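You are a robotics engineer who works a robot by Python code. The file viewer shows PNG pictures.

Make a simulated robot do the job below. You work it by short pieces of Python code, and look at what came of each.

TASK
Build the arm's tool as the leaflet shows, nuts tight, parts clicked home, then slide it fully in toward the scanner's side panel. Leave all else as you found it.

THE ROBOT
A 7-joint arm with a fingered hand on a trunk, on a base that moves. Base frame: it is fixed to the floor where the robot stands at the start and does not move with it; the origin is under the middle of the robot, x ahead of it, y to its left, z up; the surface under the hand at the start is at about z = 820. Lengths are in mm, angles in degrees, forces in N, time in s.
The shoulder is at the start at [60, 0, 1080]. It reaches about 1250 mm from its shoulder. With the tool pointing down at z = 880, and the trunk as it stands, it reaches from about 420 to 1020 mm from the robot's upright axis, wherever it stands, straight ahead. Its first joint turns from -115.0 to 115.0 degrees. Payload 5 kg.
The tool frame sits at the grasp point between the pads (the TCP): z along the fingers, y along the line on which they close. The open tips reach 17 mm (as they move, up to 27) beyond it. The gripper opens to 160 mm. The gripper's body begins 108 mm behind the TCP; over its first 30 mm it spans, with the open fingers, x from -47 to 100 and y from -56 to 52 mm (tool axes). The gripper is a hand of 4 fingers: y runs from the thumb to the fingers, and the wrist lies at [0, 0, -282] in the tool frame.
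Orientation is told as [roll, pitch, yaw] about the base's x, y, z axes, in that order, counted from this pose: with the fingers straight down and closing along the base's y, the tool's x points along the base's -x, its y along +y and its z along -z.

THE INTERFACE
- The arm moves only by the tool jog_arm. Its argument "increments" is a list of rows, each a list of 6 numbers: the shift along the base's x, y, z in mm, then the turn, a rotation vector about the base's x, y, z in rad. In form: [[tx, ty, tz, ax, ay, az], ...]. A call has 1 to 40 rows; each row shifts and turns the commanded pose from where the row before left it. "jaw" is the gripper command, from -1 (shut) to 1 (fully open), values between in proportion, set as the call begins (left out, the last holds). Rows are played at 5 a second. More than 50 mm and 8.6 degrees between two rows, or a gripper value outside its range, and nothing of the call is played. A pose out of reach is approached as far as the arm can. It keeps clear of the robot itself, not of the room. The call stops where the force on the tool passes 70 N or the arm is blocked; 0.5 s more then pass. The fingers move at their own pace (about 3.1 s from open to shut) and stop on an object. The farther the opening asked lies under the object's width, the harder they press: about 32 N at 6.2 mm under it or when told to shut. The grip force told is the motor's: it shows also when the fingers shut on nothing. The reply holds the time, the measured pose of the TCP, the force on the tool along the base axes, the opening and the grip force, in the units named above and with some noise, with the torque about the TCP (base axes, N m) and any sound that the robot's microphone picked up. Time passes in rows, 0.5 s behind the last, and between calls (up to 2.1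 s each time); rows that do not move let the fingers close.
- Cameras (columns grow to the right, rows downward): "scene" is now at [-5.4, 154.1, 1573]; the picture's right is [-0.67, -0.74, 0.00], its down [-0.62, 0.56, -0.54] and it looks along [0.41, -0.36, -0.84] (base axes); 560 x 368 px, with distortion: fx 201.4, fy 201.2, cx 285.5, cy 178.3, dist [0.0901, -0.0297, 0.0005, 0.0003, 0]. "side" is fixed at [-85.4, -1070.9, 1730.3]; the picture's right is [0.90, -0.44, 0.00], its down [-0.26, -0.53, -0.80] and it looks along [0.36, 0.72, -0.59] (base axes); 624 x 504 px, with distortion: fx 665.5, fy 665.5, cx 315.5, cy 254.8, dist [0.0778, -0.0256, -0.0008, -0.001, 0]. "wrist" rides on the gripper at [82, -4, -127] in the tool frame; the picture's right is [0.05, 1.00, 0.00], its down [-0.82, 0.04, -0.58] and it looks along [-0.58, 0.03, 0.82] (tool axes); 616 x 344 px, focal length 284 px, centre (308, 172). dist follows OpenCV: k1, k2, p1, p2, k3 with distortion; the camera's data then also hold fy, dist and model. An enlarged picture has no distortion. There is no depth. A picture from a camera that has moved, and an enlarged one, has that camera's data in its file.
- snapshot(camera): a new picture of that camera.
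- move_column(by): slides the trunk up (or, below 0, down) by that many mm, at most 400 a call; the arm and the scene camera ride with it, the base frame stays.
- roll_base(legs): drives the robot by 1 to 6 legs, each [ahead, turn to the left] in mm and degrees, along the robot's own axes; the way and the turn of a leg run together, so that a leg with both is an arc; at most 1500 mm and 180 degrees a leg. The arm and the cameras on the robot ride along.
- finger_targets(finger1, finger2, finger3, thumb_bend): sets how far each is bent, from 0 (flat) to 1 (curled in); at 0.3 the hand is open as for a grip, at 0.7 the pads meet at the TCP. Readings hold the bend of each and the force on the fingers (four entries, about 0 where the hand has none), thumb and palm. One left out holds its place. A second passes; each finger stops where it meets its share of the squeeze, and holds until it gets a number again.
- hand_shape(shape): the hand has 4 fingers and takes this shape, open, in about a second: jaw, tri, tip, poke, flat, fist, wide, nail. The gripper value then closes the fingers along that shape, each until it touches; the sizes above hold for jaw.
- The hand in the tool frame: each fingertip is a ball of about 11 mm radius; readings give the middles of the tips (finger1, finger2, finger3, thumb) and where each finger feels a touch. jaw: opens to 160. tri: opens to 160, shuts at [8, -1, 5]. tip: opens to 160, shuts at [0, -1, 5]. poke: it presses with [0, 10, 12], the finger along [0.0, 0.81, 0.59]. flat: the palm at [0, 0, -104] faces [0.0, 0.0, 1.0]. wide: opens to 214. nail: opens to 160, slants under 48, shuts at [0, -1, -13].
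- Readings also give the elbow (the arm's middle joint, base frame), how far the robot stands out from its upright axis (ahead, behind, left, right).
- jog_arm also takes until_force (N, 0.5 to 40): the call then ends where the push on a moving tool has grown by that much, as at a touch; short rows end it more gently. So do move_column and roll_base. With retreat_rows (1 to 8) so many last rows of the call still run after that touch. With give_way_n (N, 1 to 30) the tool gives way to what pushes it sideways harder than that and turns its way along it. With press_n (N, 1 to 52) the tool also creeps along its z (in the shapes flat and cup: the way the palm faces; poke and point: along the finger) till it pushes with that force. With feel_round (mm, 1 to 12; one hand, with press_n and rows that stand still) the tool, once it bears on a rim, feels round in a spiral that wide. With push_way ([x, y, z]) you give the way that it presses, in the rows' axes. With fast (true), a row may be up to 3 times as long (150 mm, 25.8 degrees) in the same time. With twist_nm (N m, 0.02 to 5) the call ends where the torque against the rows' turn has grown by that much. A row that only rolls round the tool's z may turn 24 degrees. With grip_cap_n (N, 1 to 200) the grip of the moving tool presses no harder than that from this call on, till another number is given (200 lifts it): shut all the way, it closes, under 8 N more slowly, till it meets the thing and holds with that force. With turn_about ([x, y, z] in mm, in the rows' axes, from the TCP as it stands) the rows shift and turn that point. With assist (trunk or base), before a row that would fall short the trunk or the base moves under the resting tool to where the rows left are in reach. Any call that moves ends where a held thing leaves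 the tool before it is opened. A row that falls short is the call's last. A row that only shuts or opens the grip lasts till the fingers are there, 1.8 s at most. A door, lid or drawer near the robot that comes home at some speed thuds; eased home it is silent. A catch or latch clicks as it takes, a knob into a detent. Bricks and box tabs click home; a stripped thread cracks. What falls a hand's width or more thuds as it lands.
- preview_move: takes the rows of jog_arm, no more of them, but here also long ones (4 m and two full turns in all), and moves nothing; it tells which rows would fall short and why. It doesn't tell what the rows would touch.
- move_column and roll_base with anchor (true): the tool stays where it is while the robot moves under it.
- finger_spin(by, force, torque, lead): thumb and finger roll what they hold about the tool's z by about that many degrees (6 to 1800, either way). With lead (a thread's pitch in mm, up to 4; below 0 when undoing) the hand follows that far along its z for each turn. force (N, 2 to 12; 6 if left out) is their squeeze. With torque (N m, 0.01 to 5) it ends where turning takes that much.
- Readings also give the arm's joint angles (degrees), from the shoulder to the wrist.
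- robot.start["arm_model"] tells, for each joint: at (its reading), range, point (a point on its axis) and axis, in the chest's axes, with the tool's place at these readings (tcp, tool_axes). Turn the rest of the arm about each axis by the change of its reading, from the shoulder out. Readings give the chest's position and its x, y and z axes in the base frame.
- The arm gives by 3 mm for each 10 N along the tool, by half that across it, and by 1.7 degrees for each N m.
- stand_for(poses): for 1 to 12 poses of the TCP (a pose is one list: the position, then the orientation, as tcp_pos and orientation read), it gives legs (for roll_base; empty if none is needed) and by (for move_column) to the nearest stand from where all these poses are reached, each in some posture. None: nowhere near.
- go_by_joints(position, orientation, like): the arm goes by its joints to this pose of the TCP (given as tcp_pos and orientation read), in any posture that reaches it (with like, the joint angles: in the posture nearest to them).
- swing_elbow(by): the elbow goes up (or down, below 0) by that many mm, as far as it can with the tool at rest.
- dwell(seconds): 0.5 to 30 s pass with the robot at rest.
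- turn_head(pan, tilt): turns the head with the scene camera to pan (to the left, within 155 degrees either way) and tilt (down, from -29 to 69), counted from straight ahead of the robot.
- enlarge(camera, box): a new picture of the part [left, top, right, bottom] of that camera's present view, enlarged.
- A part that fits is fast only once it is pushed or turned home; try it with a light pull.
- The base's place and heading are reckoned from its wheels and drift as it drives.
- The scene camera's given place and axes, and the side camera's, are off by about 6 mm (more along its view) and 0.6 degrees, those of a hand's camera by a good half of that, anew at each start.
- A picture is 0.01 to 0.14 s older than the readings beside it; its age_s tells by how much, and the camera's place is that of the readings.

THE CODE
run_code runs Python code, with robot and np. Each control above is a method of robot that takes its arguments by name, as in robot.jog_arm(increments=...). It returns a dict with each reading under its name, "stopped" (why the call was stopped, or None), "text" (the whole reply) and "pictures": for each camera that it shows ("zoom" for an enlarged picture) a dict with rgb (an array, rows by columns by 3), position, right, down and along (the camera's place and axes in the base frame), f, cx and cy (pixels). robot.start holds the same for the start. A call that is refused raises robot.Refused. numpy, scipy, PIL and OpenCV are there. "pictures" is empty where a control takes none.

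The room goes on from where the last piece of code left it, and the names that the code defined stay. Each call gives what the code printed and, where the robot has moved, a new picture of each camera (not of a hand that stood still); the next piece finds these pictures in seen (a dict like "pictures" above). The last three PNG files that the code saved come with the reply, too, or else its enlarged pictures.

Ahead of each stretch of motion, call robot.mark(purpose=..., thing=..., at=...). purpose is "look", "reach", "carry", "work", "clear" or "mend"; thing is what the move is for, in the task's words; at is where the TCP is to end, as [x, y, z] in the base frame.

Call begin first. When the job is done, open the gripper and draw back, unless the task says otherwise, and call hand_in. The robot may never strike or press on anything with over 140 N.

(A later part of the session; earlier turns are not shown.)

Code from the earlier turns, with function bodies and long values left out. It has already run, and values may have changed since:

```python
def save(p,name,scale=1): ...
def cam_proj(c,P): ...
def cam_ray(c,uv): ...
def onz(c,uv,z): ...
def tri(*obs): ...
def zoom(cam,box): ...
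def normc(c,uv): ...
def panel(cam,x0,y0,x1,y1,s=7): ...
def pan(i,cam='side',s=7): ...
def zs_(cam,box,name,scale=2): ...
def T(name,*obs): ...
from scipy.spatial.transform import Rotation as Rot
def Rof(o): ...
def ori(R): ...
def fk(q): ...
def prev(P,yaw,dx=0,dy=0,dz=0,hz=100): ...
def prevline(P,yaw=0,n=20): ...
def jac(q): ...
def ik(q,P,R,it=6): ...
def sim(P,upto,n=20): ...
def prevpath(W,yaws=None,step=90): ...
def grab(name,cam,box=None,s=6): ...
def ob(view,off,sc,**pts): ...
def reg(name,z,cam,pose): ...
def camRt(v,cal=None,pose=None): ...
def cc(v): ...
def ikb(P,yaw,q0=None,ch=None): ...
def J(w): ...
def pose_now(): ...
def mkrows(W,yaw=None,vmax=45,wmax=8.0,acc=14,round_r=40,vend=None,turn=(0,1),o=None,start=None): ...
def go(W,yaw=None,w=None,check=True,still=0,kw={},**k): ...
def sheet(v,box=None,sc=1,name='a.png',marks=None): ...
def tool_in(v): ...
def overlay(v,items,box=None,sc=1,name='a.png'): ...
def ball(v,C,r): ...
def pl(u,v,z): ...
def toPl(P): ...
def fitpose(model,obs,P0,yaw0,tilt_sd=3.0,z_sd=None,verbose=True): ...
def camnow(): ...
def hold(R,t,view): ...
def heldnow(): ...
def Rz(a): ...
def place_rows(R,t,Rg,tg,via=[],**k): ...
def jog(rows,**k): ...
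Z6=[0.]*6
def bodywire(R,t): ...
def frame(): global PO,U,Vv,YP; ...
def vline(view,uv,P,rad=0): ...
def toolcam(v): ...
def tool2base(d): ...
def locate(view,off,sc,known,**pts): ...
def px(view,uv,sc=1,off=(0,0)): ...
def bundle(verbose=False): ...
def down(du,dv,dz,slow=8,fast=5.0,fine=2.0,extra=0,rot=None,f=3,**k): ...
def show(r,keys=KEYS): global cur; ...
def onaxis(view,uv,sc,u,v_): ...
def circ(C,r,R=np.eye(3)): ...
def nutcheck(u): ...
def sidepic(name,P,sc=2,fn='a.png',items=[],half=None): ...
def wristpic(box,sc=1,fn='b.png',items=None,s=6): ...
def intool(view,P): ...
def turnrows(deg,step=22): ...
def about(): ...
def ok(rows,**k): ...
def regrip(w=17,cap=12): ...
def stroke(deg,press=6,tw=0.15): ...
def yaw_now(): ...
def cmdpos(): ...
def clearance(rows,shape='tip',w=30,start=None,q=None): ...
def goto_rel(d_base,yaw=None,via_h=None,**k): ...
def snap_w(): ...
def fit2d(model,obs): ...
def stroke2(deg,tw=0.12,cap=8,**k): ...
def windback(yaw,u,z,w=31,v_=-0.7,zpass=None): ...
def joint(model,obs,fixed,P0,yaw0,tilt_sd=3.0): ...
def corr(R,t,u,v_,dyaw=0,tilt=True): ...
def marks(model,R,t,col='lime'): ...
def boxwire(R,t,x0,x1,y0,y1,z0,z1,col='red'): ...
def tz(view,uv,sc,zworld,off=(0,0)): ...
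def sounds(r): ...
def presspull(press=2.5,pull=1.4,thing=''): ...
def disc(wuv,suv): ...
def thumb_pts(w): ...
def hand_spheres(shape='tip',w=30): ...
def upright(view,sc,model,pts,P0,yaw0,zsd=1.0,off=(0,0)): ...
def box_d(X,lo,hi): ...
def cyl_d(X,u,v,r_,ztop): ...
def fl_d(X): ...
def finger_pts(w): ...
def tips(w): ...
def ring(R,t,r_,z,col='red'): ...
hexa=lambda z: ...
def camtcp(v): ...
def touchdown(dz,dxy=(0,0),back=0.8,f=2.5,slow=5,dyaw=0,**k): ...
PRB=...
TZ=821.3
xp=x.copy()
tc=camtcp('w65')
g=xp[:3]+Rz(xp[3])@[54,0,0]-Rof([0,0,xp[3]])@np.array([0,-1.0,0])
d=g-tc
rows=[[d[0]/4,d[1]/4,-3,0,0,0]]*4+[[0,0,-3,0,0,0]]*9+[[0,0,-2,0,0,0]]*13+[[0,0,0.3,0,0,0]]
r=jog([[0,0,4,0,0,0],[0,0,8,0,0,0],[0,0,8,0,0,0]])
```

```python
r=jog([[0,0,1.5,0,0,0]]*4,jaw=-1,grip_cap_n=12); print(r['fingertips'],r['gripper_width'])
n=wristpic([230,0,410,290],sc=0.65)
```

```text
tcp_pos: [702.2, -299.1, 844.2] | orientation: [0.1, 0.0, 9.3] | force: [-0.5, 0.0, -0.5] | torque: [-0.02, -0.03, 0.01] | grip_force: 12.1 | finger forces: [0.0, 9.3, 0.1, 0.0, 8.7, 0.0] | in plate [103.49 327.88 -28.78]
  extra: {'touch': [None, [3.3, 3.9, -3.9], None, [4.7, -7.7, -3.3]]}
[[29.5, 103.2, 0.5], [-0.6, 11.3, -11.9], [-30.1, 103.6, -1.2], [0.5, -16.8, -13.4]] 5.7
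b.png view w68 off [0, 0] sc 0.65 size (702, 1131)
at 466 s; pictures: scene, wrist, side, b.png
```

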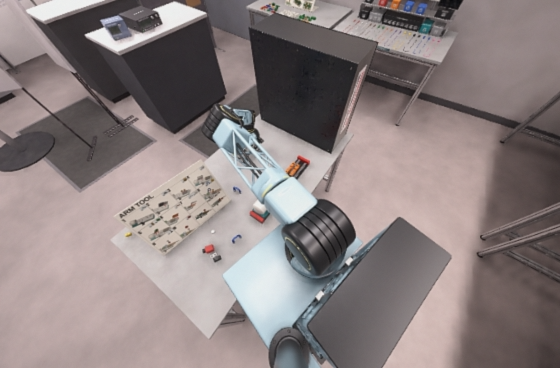

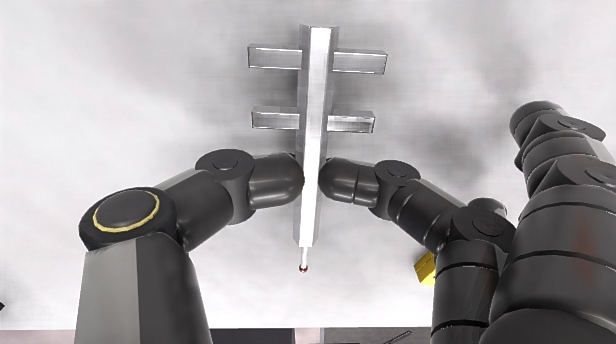

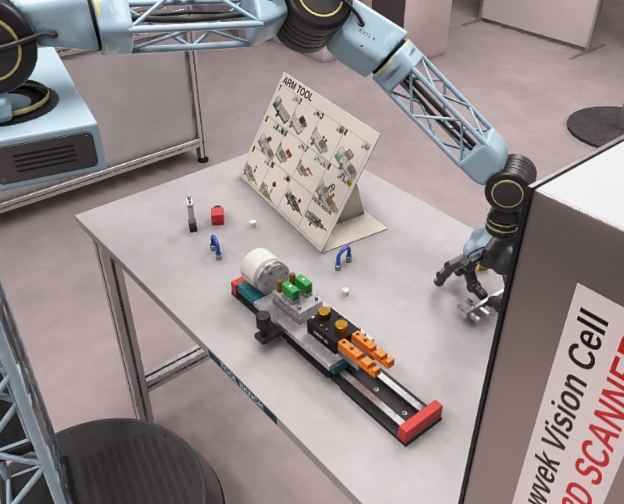

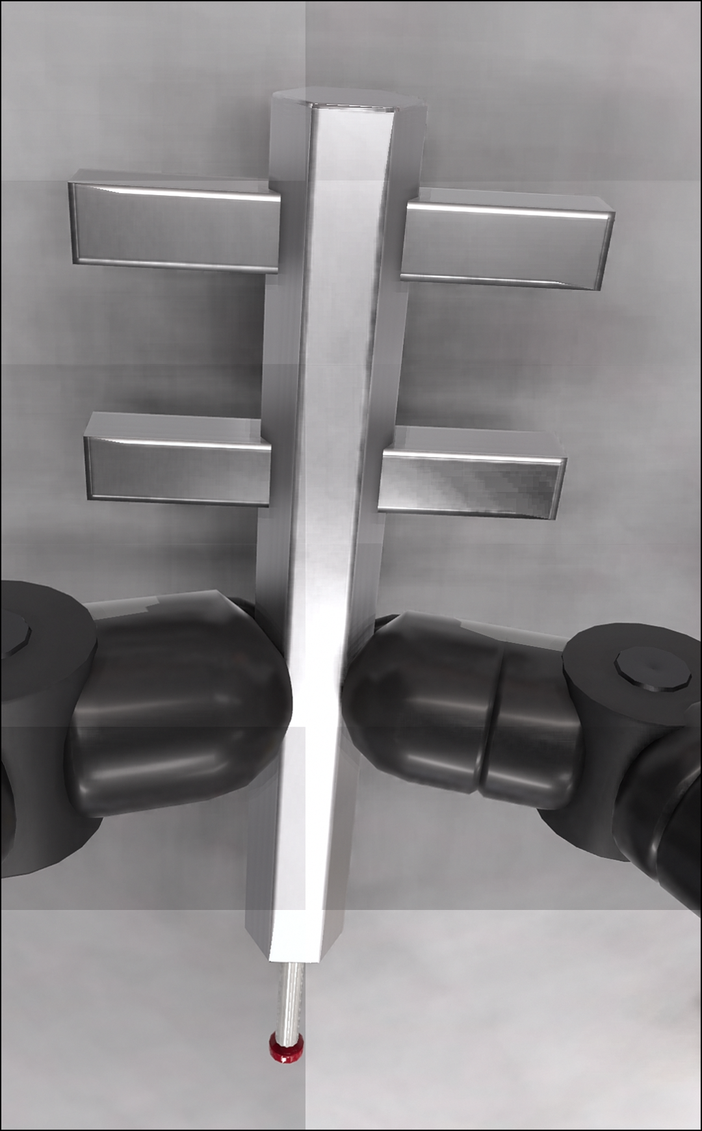

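```python
tp=pl(96.6+53,0.5+1.5,20.3); p0=np.array(cur['tcp_pos'])
W=[p0+[0,0,45],p0*.45+tp*.55+[0,0,68],tp+[0,0,45],tp+[0,0,16]]
rows=mkrows(W,YP,o=[0,0],turn=(0.1,0.8),round_r=35,vmax=30,acc=9); c=clearance(rows,'tip',w=8)
if c>25:
    r=go(W,YP,o=[0,0],turn=(0.1,0.8),round_r=35,vmax=30,acc=9); print(cur['joint angles'])
    n=wristpic([230,0,410,290],sc=0.65)
    sidepic('s12',pl(115,0,30),sc=2.2,half=(280,220))
```

```text
clear {} q end [  7.  74. -46. 103. -99. -44.  67.]
tcp_pos: [394.9, -416.7, 908.5] | orientation: [0.0, 0.2, -76.8] | force: [0.1, 0.5, -0.9] | torque: [-0.04, 0.0, 0.02] | grip_force: 12.6 | finger forces: [0.0, 10.0, 0.0, 0.0, 9.6, 0.0] | in plate [148.76   1.97  35.52]
  extra: {'touch': [None, [2.3, 3.1, -3.9], None, [2.8, -7.8, -5.1]]}
[6.9, 74.5, -45.4, 103.3, -98.9, -44.1, 66.8]
b.png view w69 off [0, 0] sc 0.65 size (702, 1131)
a.png view s12 off [-10, 44] sc 2.2 size (1229, 968)
at 471 s; pictures: scene, wrist, side, b.png, a.png
```

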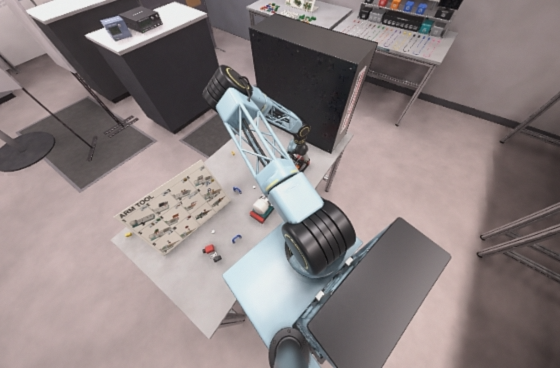

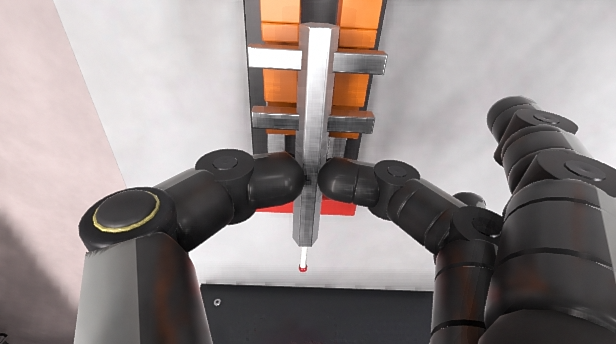

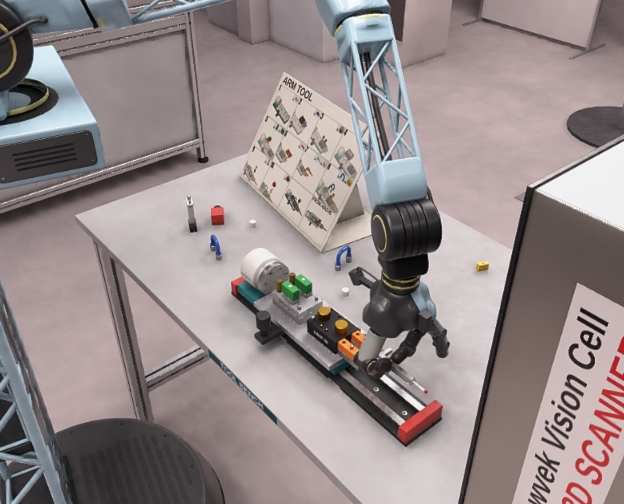

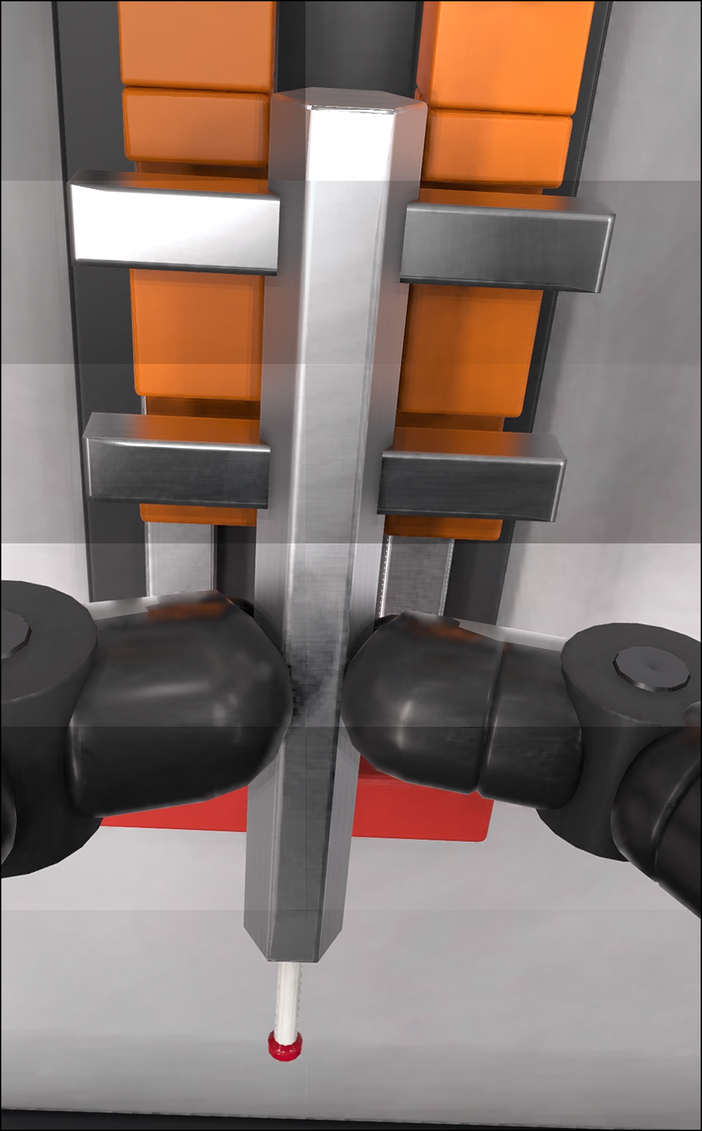

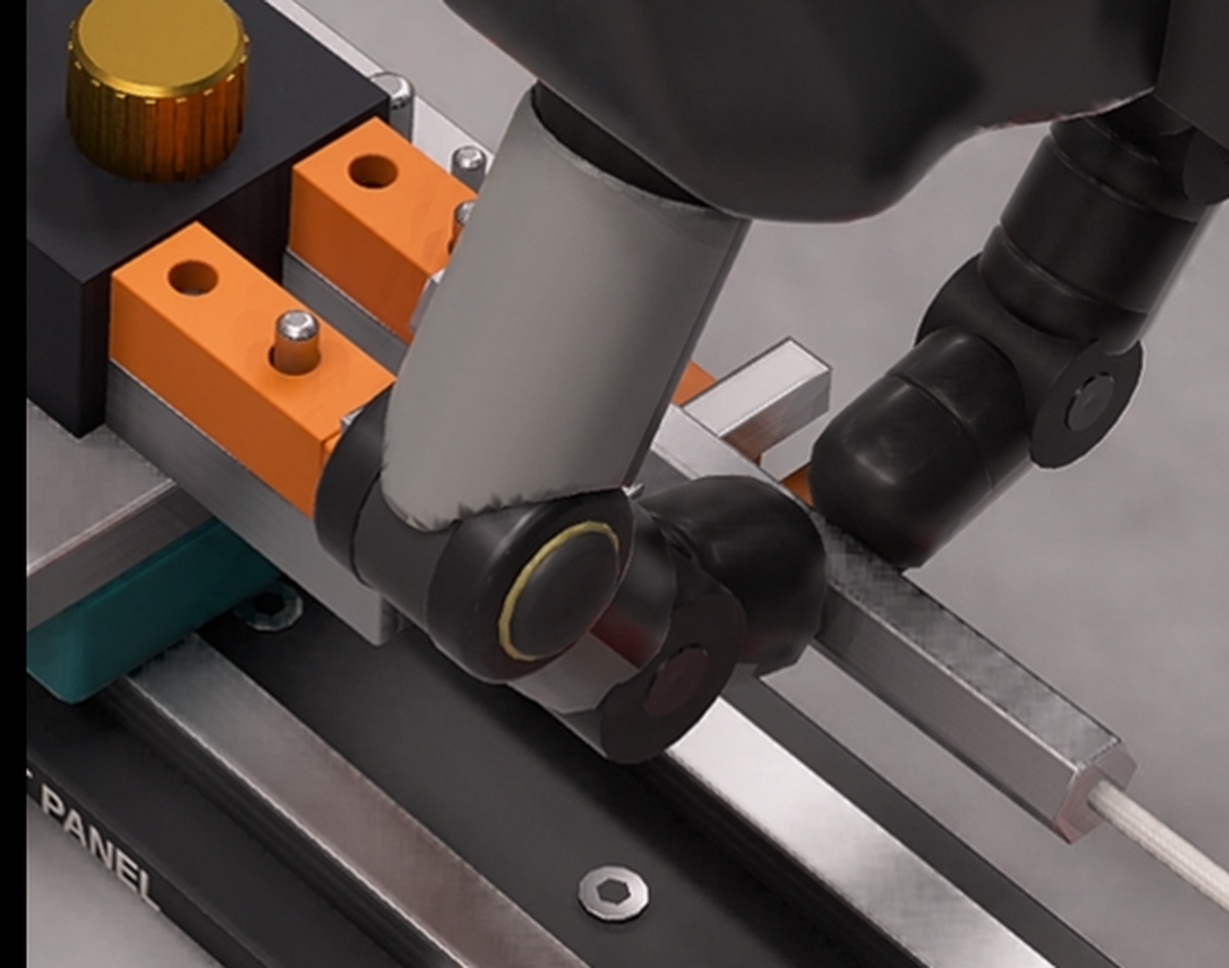

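```python
PRB.update(rN=(-12.6,-4,14),rF=(-12.6,4,14),fN=(104.5,-4,14),fF=(104.5,4,14),b2b=(31,28,0),fcN=(104.5,-8,7),fbN=(104.5,-4,0),fcF=(104.5,8,7))
wo=dict(t1a=(616,213),t1b=(601,293),t2a=(567,459),t2b=(555,522),f1a=(69,183),f1b=(73,263),f2a=(84,437),f2b=(87,499),ruby=(285,1046),rN=(311,104),rF=(398,109),fN=(269,961),fF=(318,962))
obs=[('w69',(0,0),.65,wo),('s12',(-10,44),2.2,dict(t2a=(790,337),t2b=(831,370),b2b=(829,411),fN=(1075,769),fF=(1120,738),fcN=(1055,815),fbN=(1072,843),fcF=(1138,765)))]
fixed=[('w69',(0,0),.65,dict(oNjN=(122,87),oNjF=(273,92),oFjN=(428,109),oFjF=(574,114),oNs1aN=(124,160),oNs1aF=(267,166),oFs1aN=(426,182),oFs1aF=(565,189),oNs2aN=(136,396),oFs2aF=(521,418),oNtFN=(142,520),oFtFF=(500,541),oFtFN=(385,537)))]
R,t=joint(PRB,obs,fixed,pl(96,0,36),YP)
for k,p in dict(b1N=(0,-16,0),b1F=(0,16,0),b2N=(27,-16,0),b2F=(27,16,0),rear=(-12,0,0),front=(39,0,0)).items(): print(k,toPl(t+R@p))
```

```text
in plate [95.82 -0.12 33.03] dyaw 0.17 tilt [-1.17 -0.2 ] sd [0.06 0.06 0.18 0.11 0.26 0.06] cam [-0.83 -1.25  0.23]
 res {'w69:rN': [0.1, 5.4], 'w69:rF': [-2.6, 5.5], 's12:b2b': [0.1, 3.2], 's12:fcN': [-1.9, 3.1], 's12:fbN': [-1.4, 1.2], 's12:fcF': [0.4, -1.9], 'w69:oNjN': [0.2, -4.1], 'w69:oFjN': [0.9, -5.8], 'w69:oNs1aN': [2.0, 4.2], 'w69:oNs1aF': [5.6, 6.5], 'w69:oFs1aN': [-8.7, 0.1], 'w69:oFtFN': [-3.6, -6.1]}
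b1N [ 95.86 -16.12  33.05]
b1F [95.77 15.88 33.01]
b2N [122.86 -16.04  33.61]
b2F [122.76  15.96  33.56]
rear [83.82 -0.15 32.78]
front [134.81  -0.    33.83]
at 471 s; pictures: none, as the robot has not moved
```

```python
t2=t+R@[13.5,0,0]
du,dv,rv,ab=corr(R,t2,110.1,0.48,dyaw=0.2); c=du*U+dv*Vv; print(du,dv,rv)
rows=[[c[0]/2,c[1]/2,-0.7,*(rv/2)]]*2+[[0,0,-1.1,0,0,0]]*5
r=jog(rows,until_force=3,turn_about=ab); print(sounds(r))
n=wristpic([230,0,410,290],sc=0.65)
sidepic('s12',pl(115,0,30),sc=2.2,half=(280,220))
```

```text
0.7863855922573322 0.556924659207977 [0.02 0.   0.  ]
tcp_pos: [395.2, -417.8, 901.0] | orientation: [0.1, 1.3, -77.1] | force: [0.9, 0.0, -0.8] | torque: [-0.02, 0.02, 0.01] | grip_force: 11.7 | finger forces: [0.0, 9.9, 0.0, 0.0, 9.6, 0.0] | in plate [149.9    2.02  28.02]
  extra: {'touch': [None, [3.8, 4.2, -3.9], None, [3.3, -8.1, -5.5]]}
[]
b.png view w70 off [0, 0] sc 0.65 size (702, 1131)
a.png view s12 off [-10, 44] sc 2.2 size (1229, 968)
at 473 s; pictures: scene, wrist, side, b.png, a.png
```

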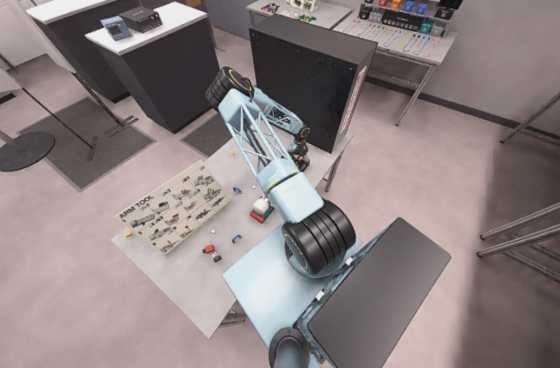

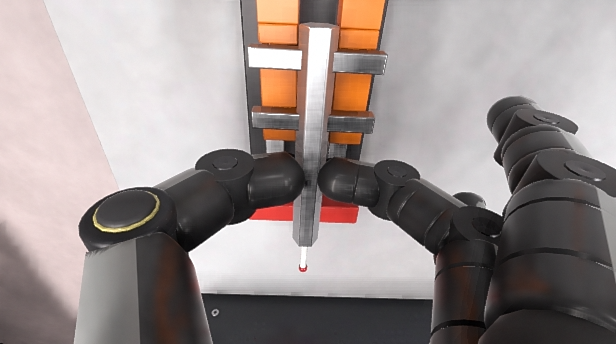

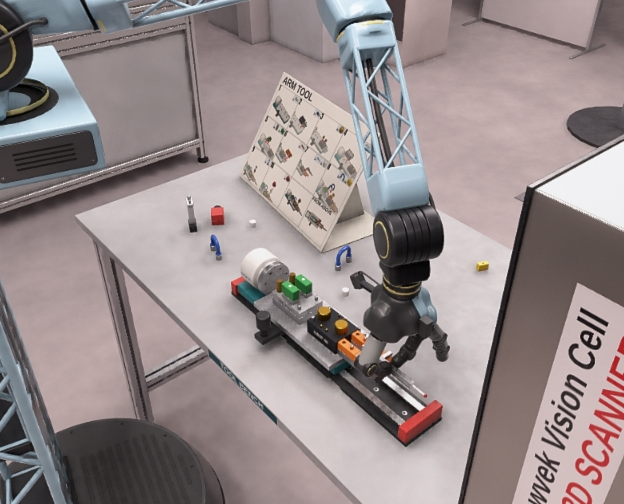

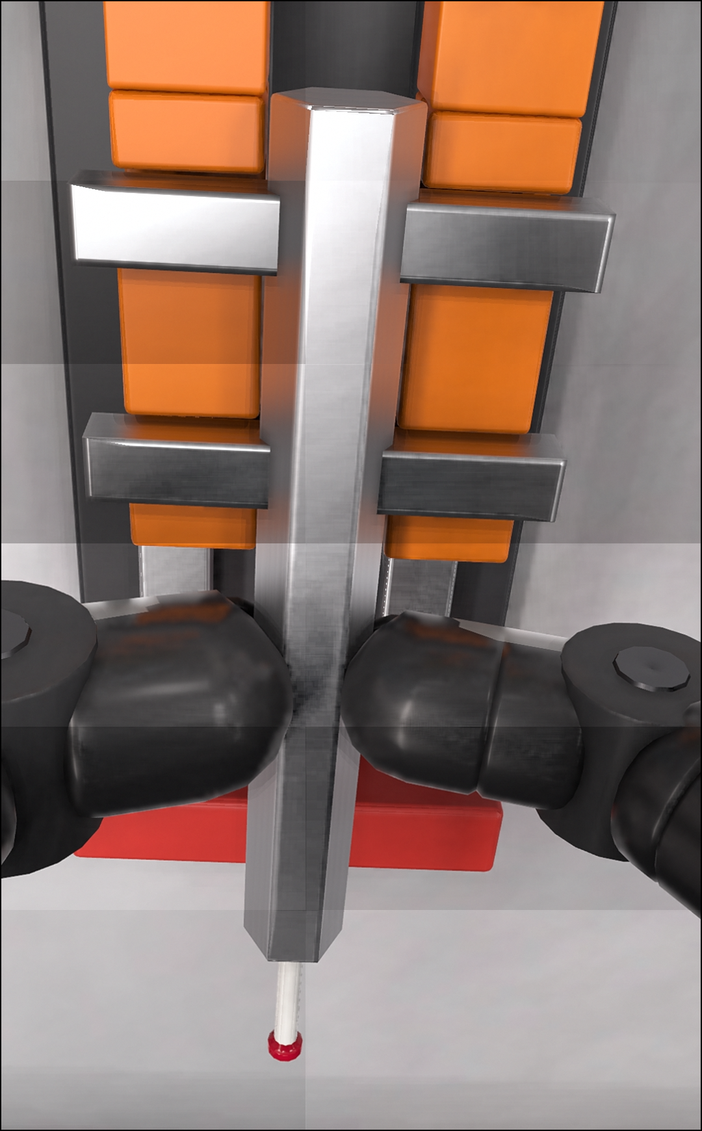

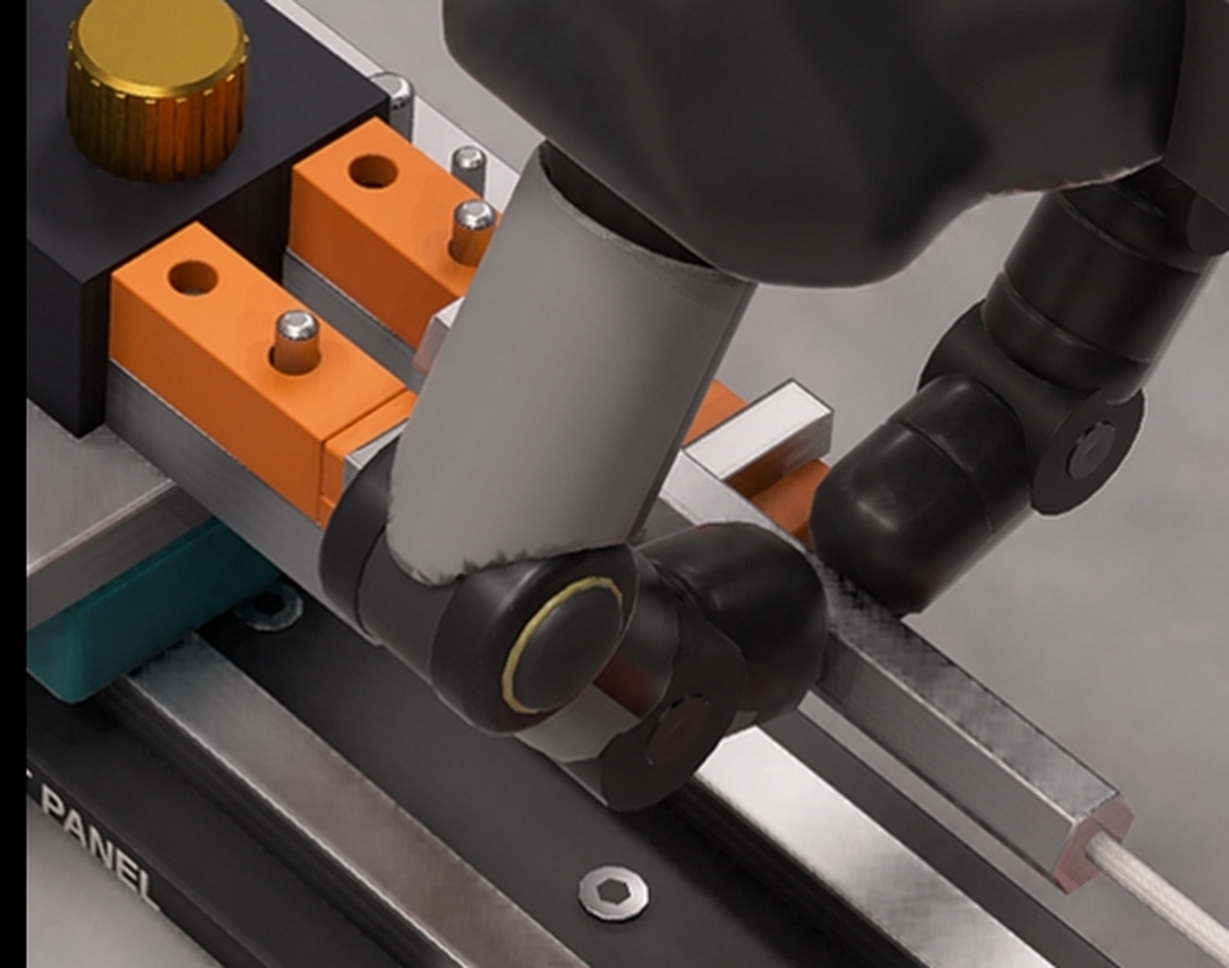

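```python
r=jog([[0,0,-1.2,0,0,0]]*7,until_force=2.5); print(sounds(r))
n=wristpic([230,0,410,290],sc=0.65)
sidepic('s12',pl(115,0,30),sc=2.2,half=(280,220))
```

```text
tcp_pos: [395.6, -416.3, 894.4] | orientation: [0.2, 1.2, -77.1] | force: [0.1, 2.3, -3.9] | torque: [-0.06, -0.05, 0.01] | grip_force: 12.0 | finger forces: [0.0, 10.7, 0.0, 0.1, 10.3, 0.1] | in plate [148.53   2.75  21.42]
STOPPED: stopped in row 7: the force on the tool changed by as much as was asked; the commanded pos
  extra: {'touch': [None, [2.7, 3.9, -4.3], None, [3.3, -8.0, -4.5]], 'heard': 'snap'}
['heard: snap']
b.png view w71 off [0, 0] sc 0.65 size (702, 1131)
a.png view s12 off [-10, 44] sc 2.2 size (1229, 968)
at 474 s; pictures: scene, wrist, side, b.png, a.png
```

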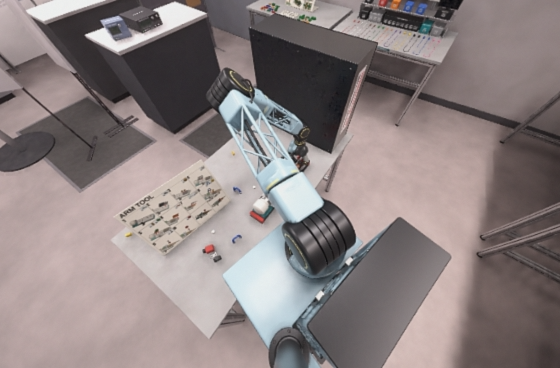

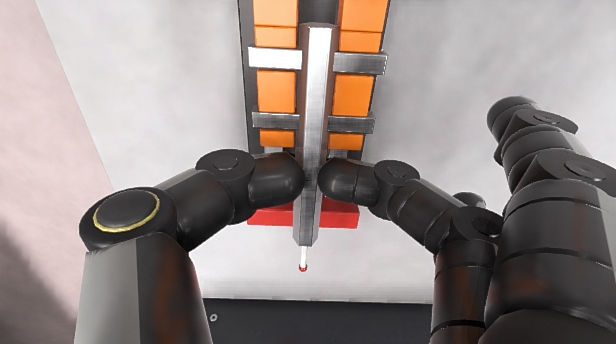

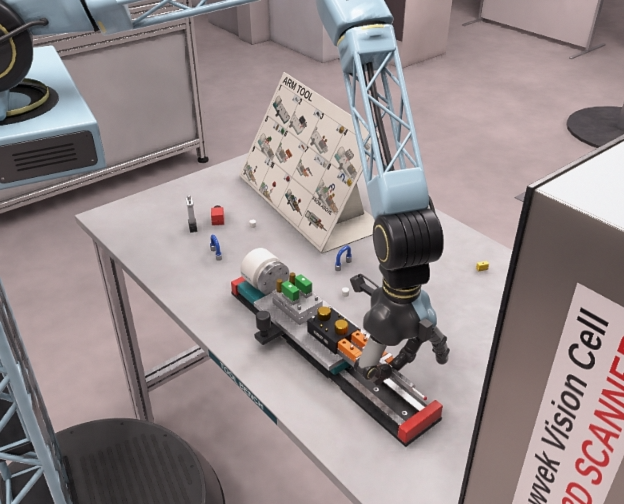

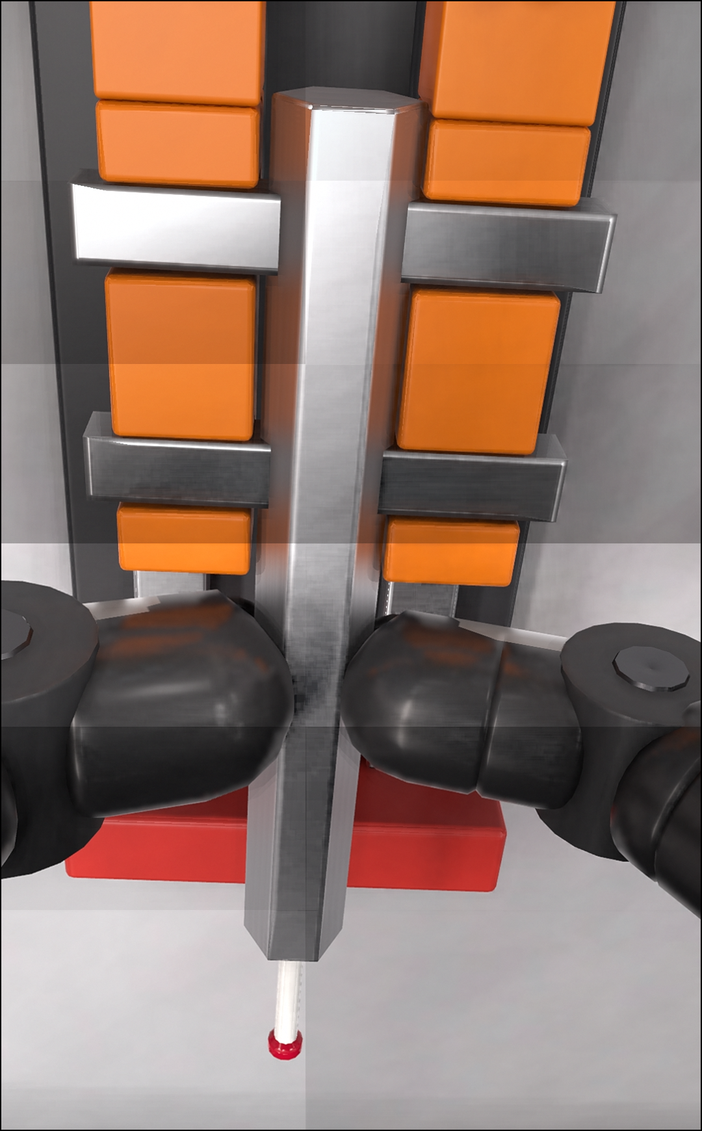

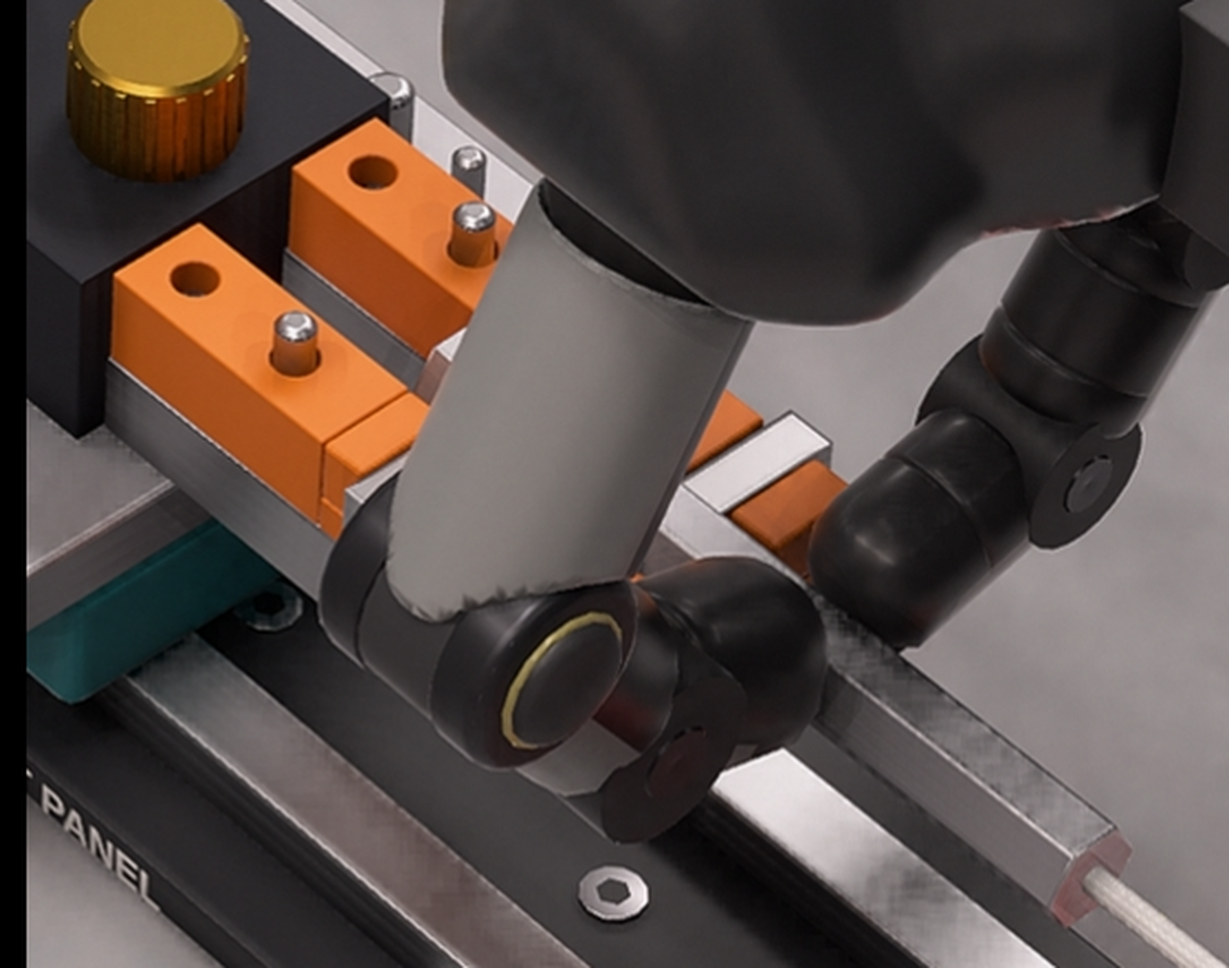

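```python
def pv(legs,show_=True):
    """preview a chain of (waypoints,yaw,o) from the present pose"""
    p,R=pose_now(); y=yaw_now(); o=np.array(cur['orientation'][:2]); rows=[]
    for P,yw,oo in legs:
        n=max(1,int(np.ceil(max(np.linalg.norm(np.array(P)-p)/120,abs(yw-y)/30))))
        for i in range(1,n+1):
            Rn_=Rof([*(o+(np.array(oo)-o)*i/n),y+(yw-y)*i/n]); rows.append([float(a) for a in (*((np.array(P)-p)/n),*Rot.from_matrix(Rn_@R.T).as_rotvec())]); R=Rn_
        p=np.array(P,float); y=yw; o=np.array(oo,float)
    t=robot.preview_move(increments=rows)['text'].split('\n')[0]; print(len(rows),t[:260]); clearance(rows,'tip',20)
C1=np.array([471.5,-123.5,840]); C2=np.array([397,209,840]); up=np.array([0,0,70]); z2=[0,0]
p0=np.array(cur['tcp_pos'])
pv([(p0+up,-77,z2),(C1+up,-130,z2),(C1,-130,z2),(C1+up+up,-130,z2),(pl(70,16.5,110),-167,z2),(pl(70,16.5,48),-167,z2)])
pv([(p0+up,-77,z2),(C1+up,-130,z2),(C1,-130,z2),(C1+up+up,-130,z2),(pl(70,16.5,110),-167,z2),(pl(70,16.5,48),-167,z2),(pl(70,16.5,110),-167,z2),(C2+up+up,-110,z2),(C2,-110,z2),(C2+up+up,-110,z2),(pl(70,-16.5,110),-167,z2),(pl(70,-16.5,48),-167,z2)])
print(cur['joint angles'],cur["joints allow a turn about the tool's z of"])
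```

```text
10 every row is in reach
clear {('hand', 'leaflet'): (67, 4), ('hand', 'flange'): (53, 4)} q end [ -3.  73. -47. 112. -92. -45. 155.]
26 every row is in reach
clear {('hand', 'leaflet'): (-10, 17), ('hand', 'gusset'): (75, 15), ('hand', 'flange'): (38, 22)} q end [  3.  69. -42. 115. -92. -39. 150.]
[7.9, 75.7, -44.7, 101.9, -98.7, -44.7, 67.2] [100.0, -280.0]
at 474 s; pictures: scene, wrist, side
```

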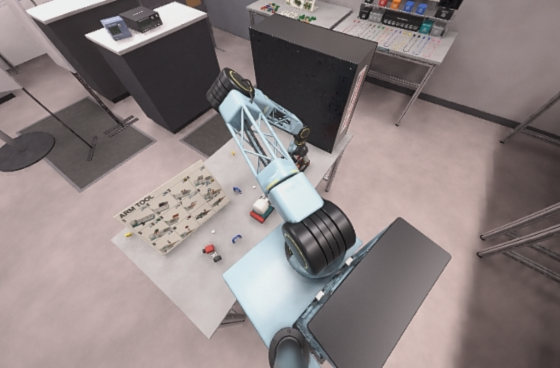

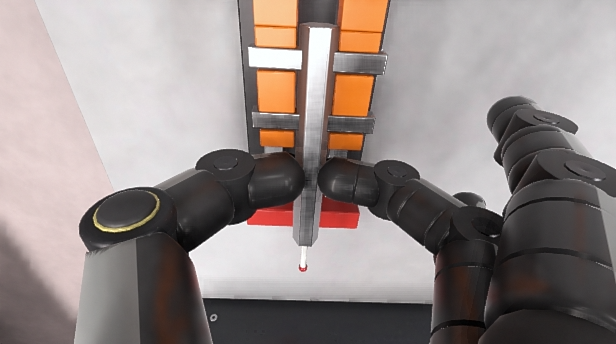

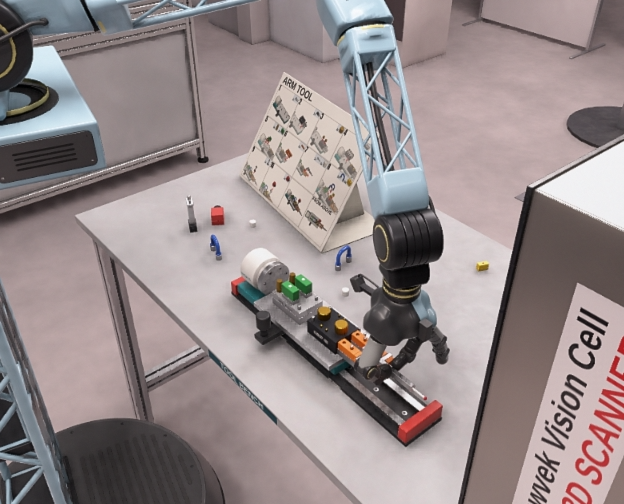

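```python
p0=np.array(cur['tcp_pos'])
robot.mark(purpose='clear',thing='probe',at=[float(x) for x in p0])
r=jog([[0,0,-0.8,0,0,0],Z6,Z6],jaw=J(30)); print(sounds(r))
yc=-140; tg=C1.copy(); W=[p0+[0,0,50],p0*.4+tg*.6+[15,0,90],tg+[0,0,48]]
rows=mkrows(W,yc,o=[0,0],turn=(0.15,0.9),round_r=35); c=clearance(rows,'tip',w=30)
robot.mark(purpose='reach',thing='first white cap',at=[float(x) for x in tg])
if c>20:
    go(W,yc,o=[0,0],turn=(0.15,0.9),round_r=35); print(cur['joint angles'],yaw_now())
    r=show(robot.hand_shape(shape='tip'))
    n=wristpic([265,70,365,150],sc=1.5)
    sidepic('s12',pl(110,0,30),sc=2.2,half=(280,220))
```

```text
tcp_pos: [394.4, -418.0, 893.4] | orientation: [0.1, 1.3, -77.1] | force: [0.4, -0.2, -0.3] | torque: [0.01, 0.0, 0.01] | grip_force: 0.1 | finger forces: [0.0, 0.0, 0.0, 0.0, 0.0, 0.0] | in plate [149.91   1.19  20.42]
  extra: {'mean force': [0.13, -0.21, 0.46]}
[]
clear {('hand', 'leaflet'): (84, 12), ('hand', 'flange'): (65, 11)} q end [-22.  73. -41. 112. -90. -39. 148.]
tcp_pos: [472.3, -124.0, 889.7] | orientation: [0.0, -0.3, -139.9] | force: [0.0, -0.2, 0.3] | torque: [0.0, 0.03, 0.01] | grip_force: 0.0 | finger forces: [0.0, 0.0, 0.0, 0.1, 0.0, 0.0] | in plate [-118.95  143.39   16.72]
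[-22.2, 72.8, -41.0, 111.9, -91.0, -38.6, 148.6] -139.9
tcp_pos: [472.0, -124.3, 889.9] | orientation: [-0.1, -0.4, -139.8] | force: [0.6, 0.1, -0.3] | torque: [-0.02, -0.01, 0.01] | grip_force: 0.0 | finger forces: [0.0, 0.1, 0.0, 0.0, 0.0, 0.0] | in plate [-118.72  143.03   16.92]
b.png view w72 off [0, 0] sc 1.5 size (900, 720)
a.png view s12 off [-10, 41] sc 2.2 size (1229, 968)
at 480 s; pictures: scene, wrist, side, b.png, a.png
```

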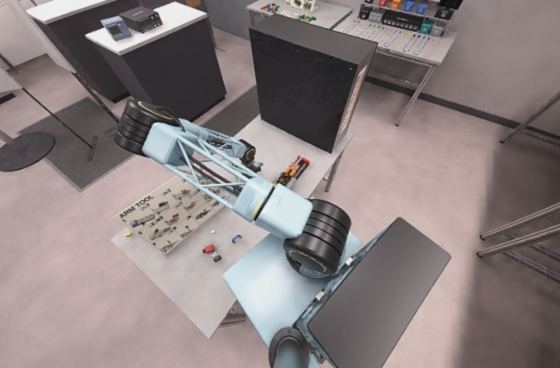

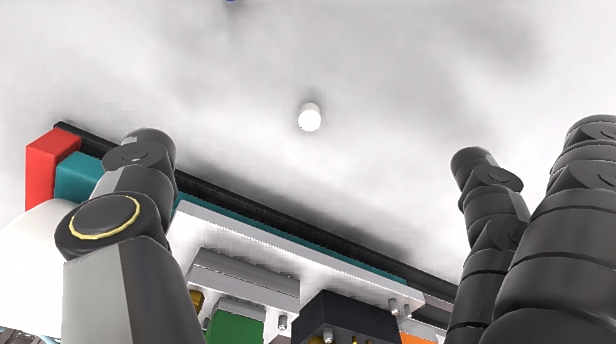

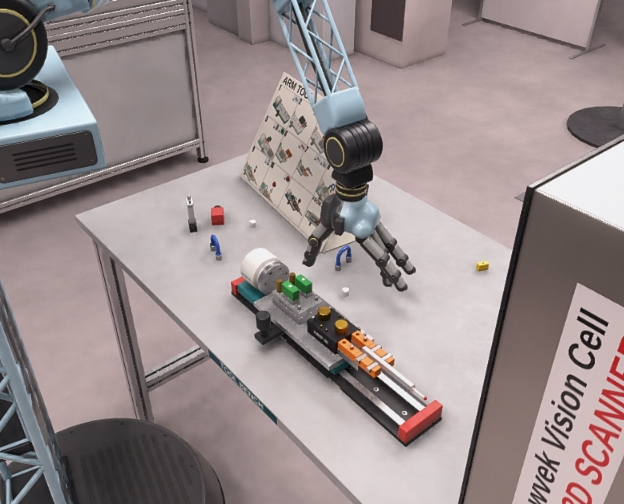

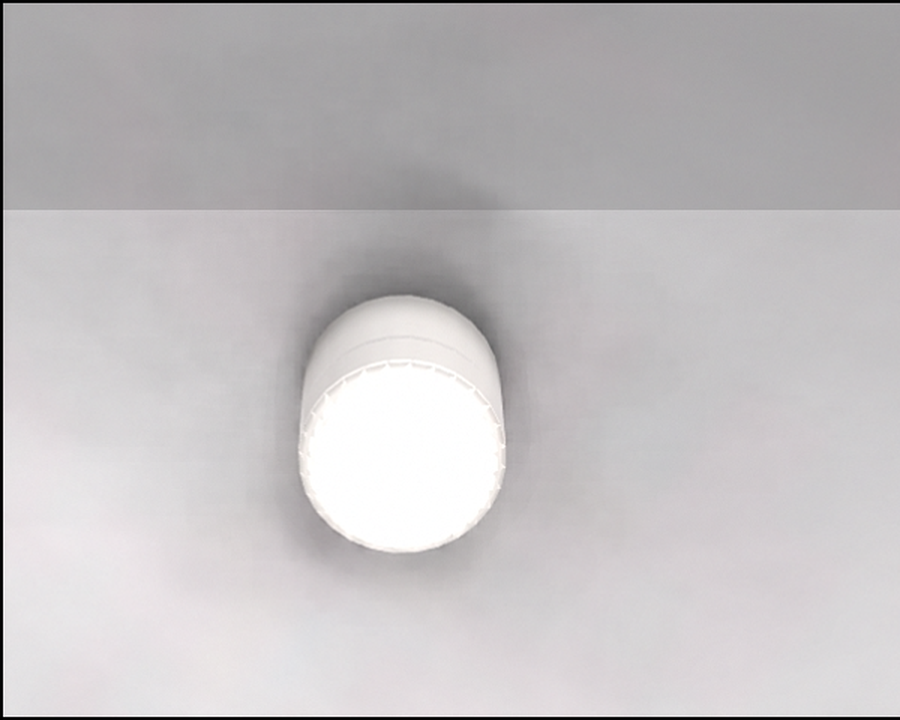

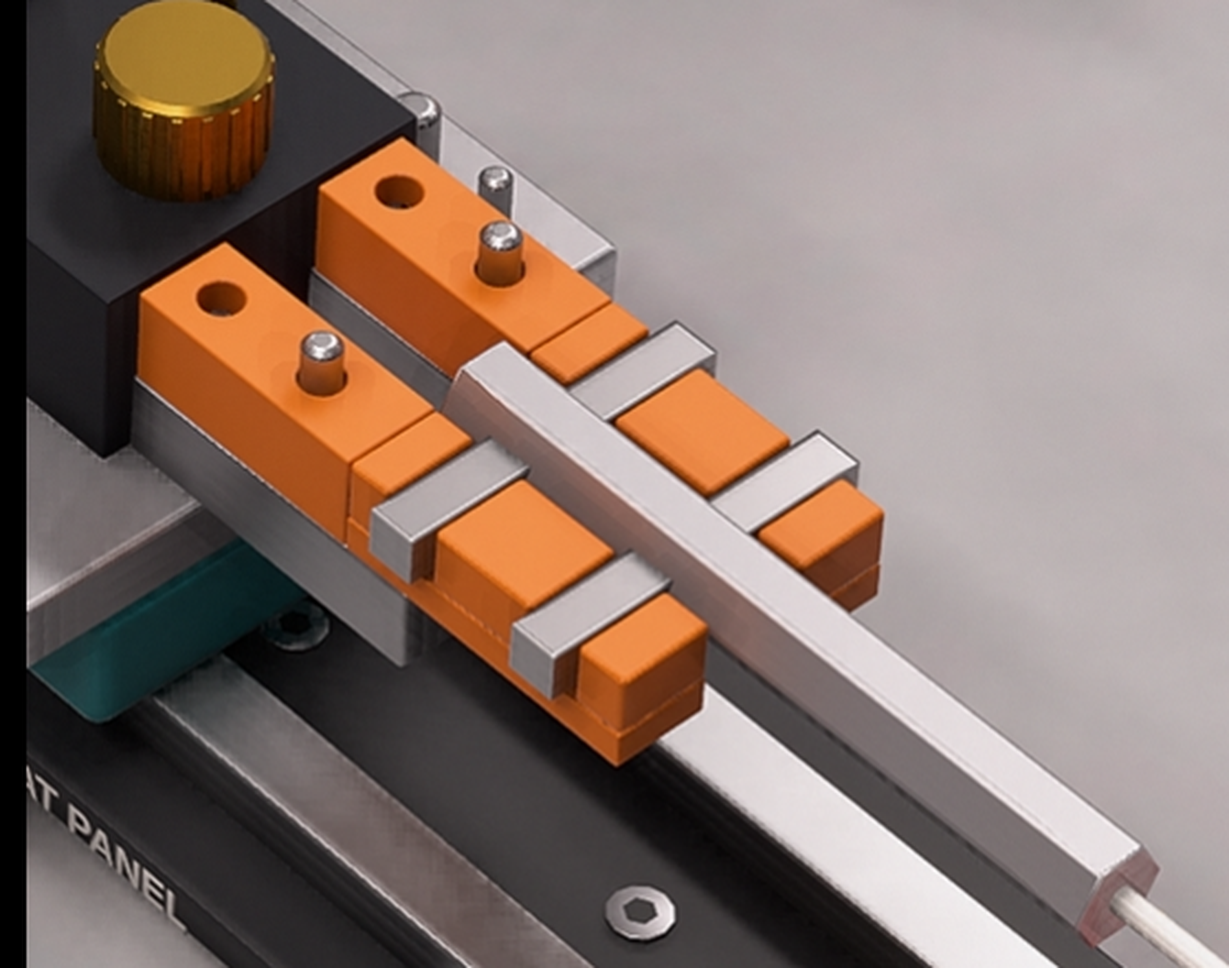

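```python
P=onz(*px('w72',(402,457),1.5),TZ+13); print(P,'dia',np.linalg.norm(onz(*px('w72',(298,457),1.5),TZ+12.5)-onz(*px('w72',(506,457),1.5),TZ+12.5)),'bottom edge',np.linalg.norm((onz(*px('w72',(405,294),1.5),TZ)-P)[:2]))
tc=camtcp('w72'); g=P-Rof(cur['orientation'])@np.array([0,-1.2,0]); d=g-tc; print(d,tc)
robot.mark(purpose='reach',thing='first white cap',at=[float(a) for a in np.array(cur['tcp_pos'])+[d[0],d[1],-50.5]])
dz=cur['tcp_pos'][2]-839
rows=[[d[0]/4,d[1]/4,-3.2,0,0,0]]*4+[[0,0,-(dz-12.8-4)/9,0,0,0]]*9+[[0,0,-1.5,0,0,0]]*6+[[0,0,0.6,0,0,0]]
r=jog(rows,until_force=2.5,retreat_rows=1,jaw=J(28))
n=wristpic([260,115,370,190],sc=1.4)
```

```text
[ 471.6  -124.45  834.3 ] dia 15.995801079333958 bottom edge 7.853415123856194
[ -1.09  -0.27 -54.94] [ 473.46 -125.1   889.23]
tcp_pos: [470.7, -122.1, 838.7] | orientation: [-0.1, -0.4, -139.8] | force: [-0.6, -0.3, -0.1] | torque: [0.01, 0.0, 0.01] | grip_force: 0.0 | finger forces: [0.0, 0.0, 0.0, 0.1, 0.1, 0.1] | in plate [-121.16  142.26  -34.28]
  extra: {'a touch in row 18; it went on from row 20': ''}
b.png view w73 off [0, 0] sc 1.4 size (923, 630)
at 485 s; pictures: scene, wrist, side, b.png
```

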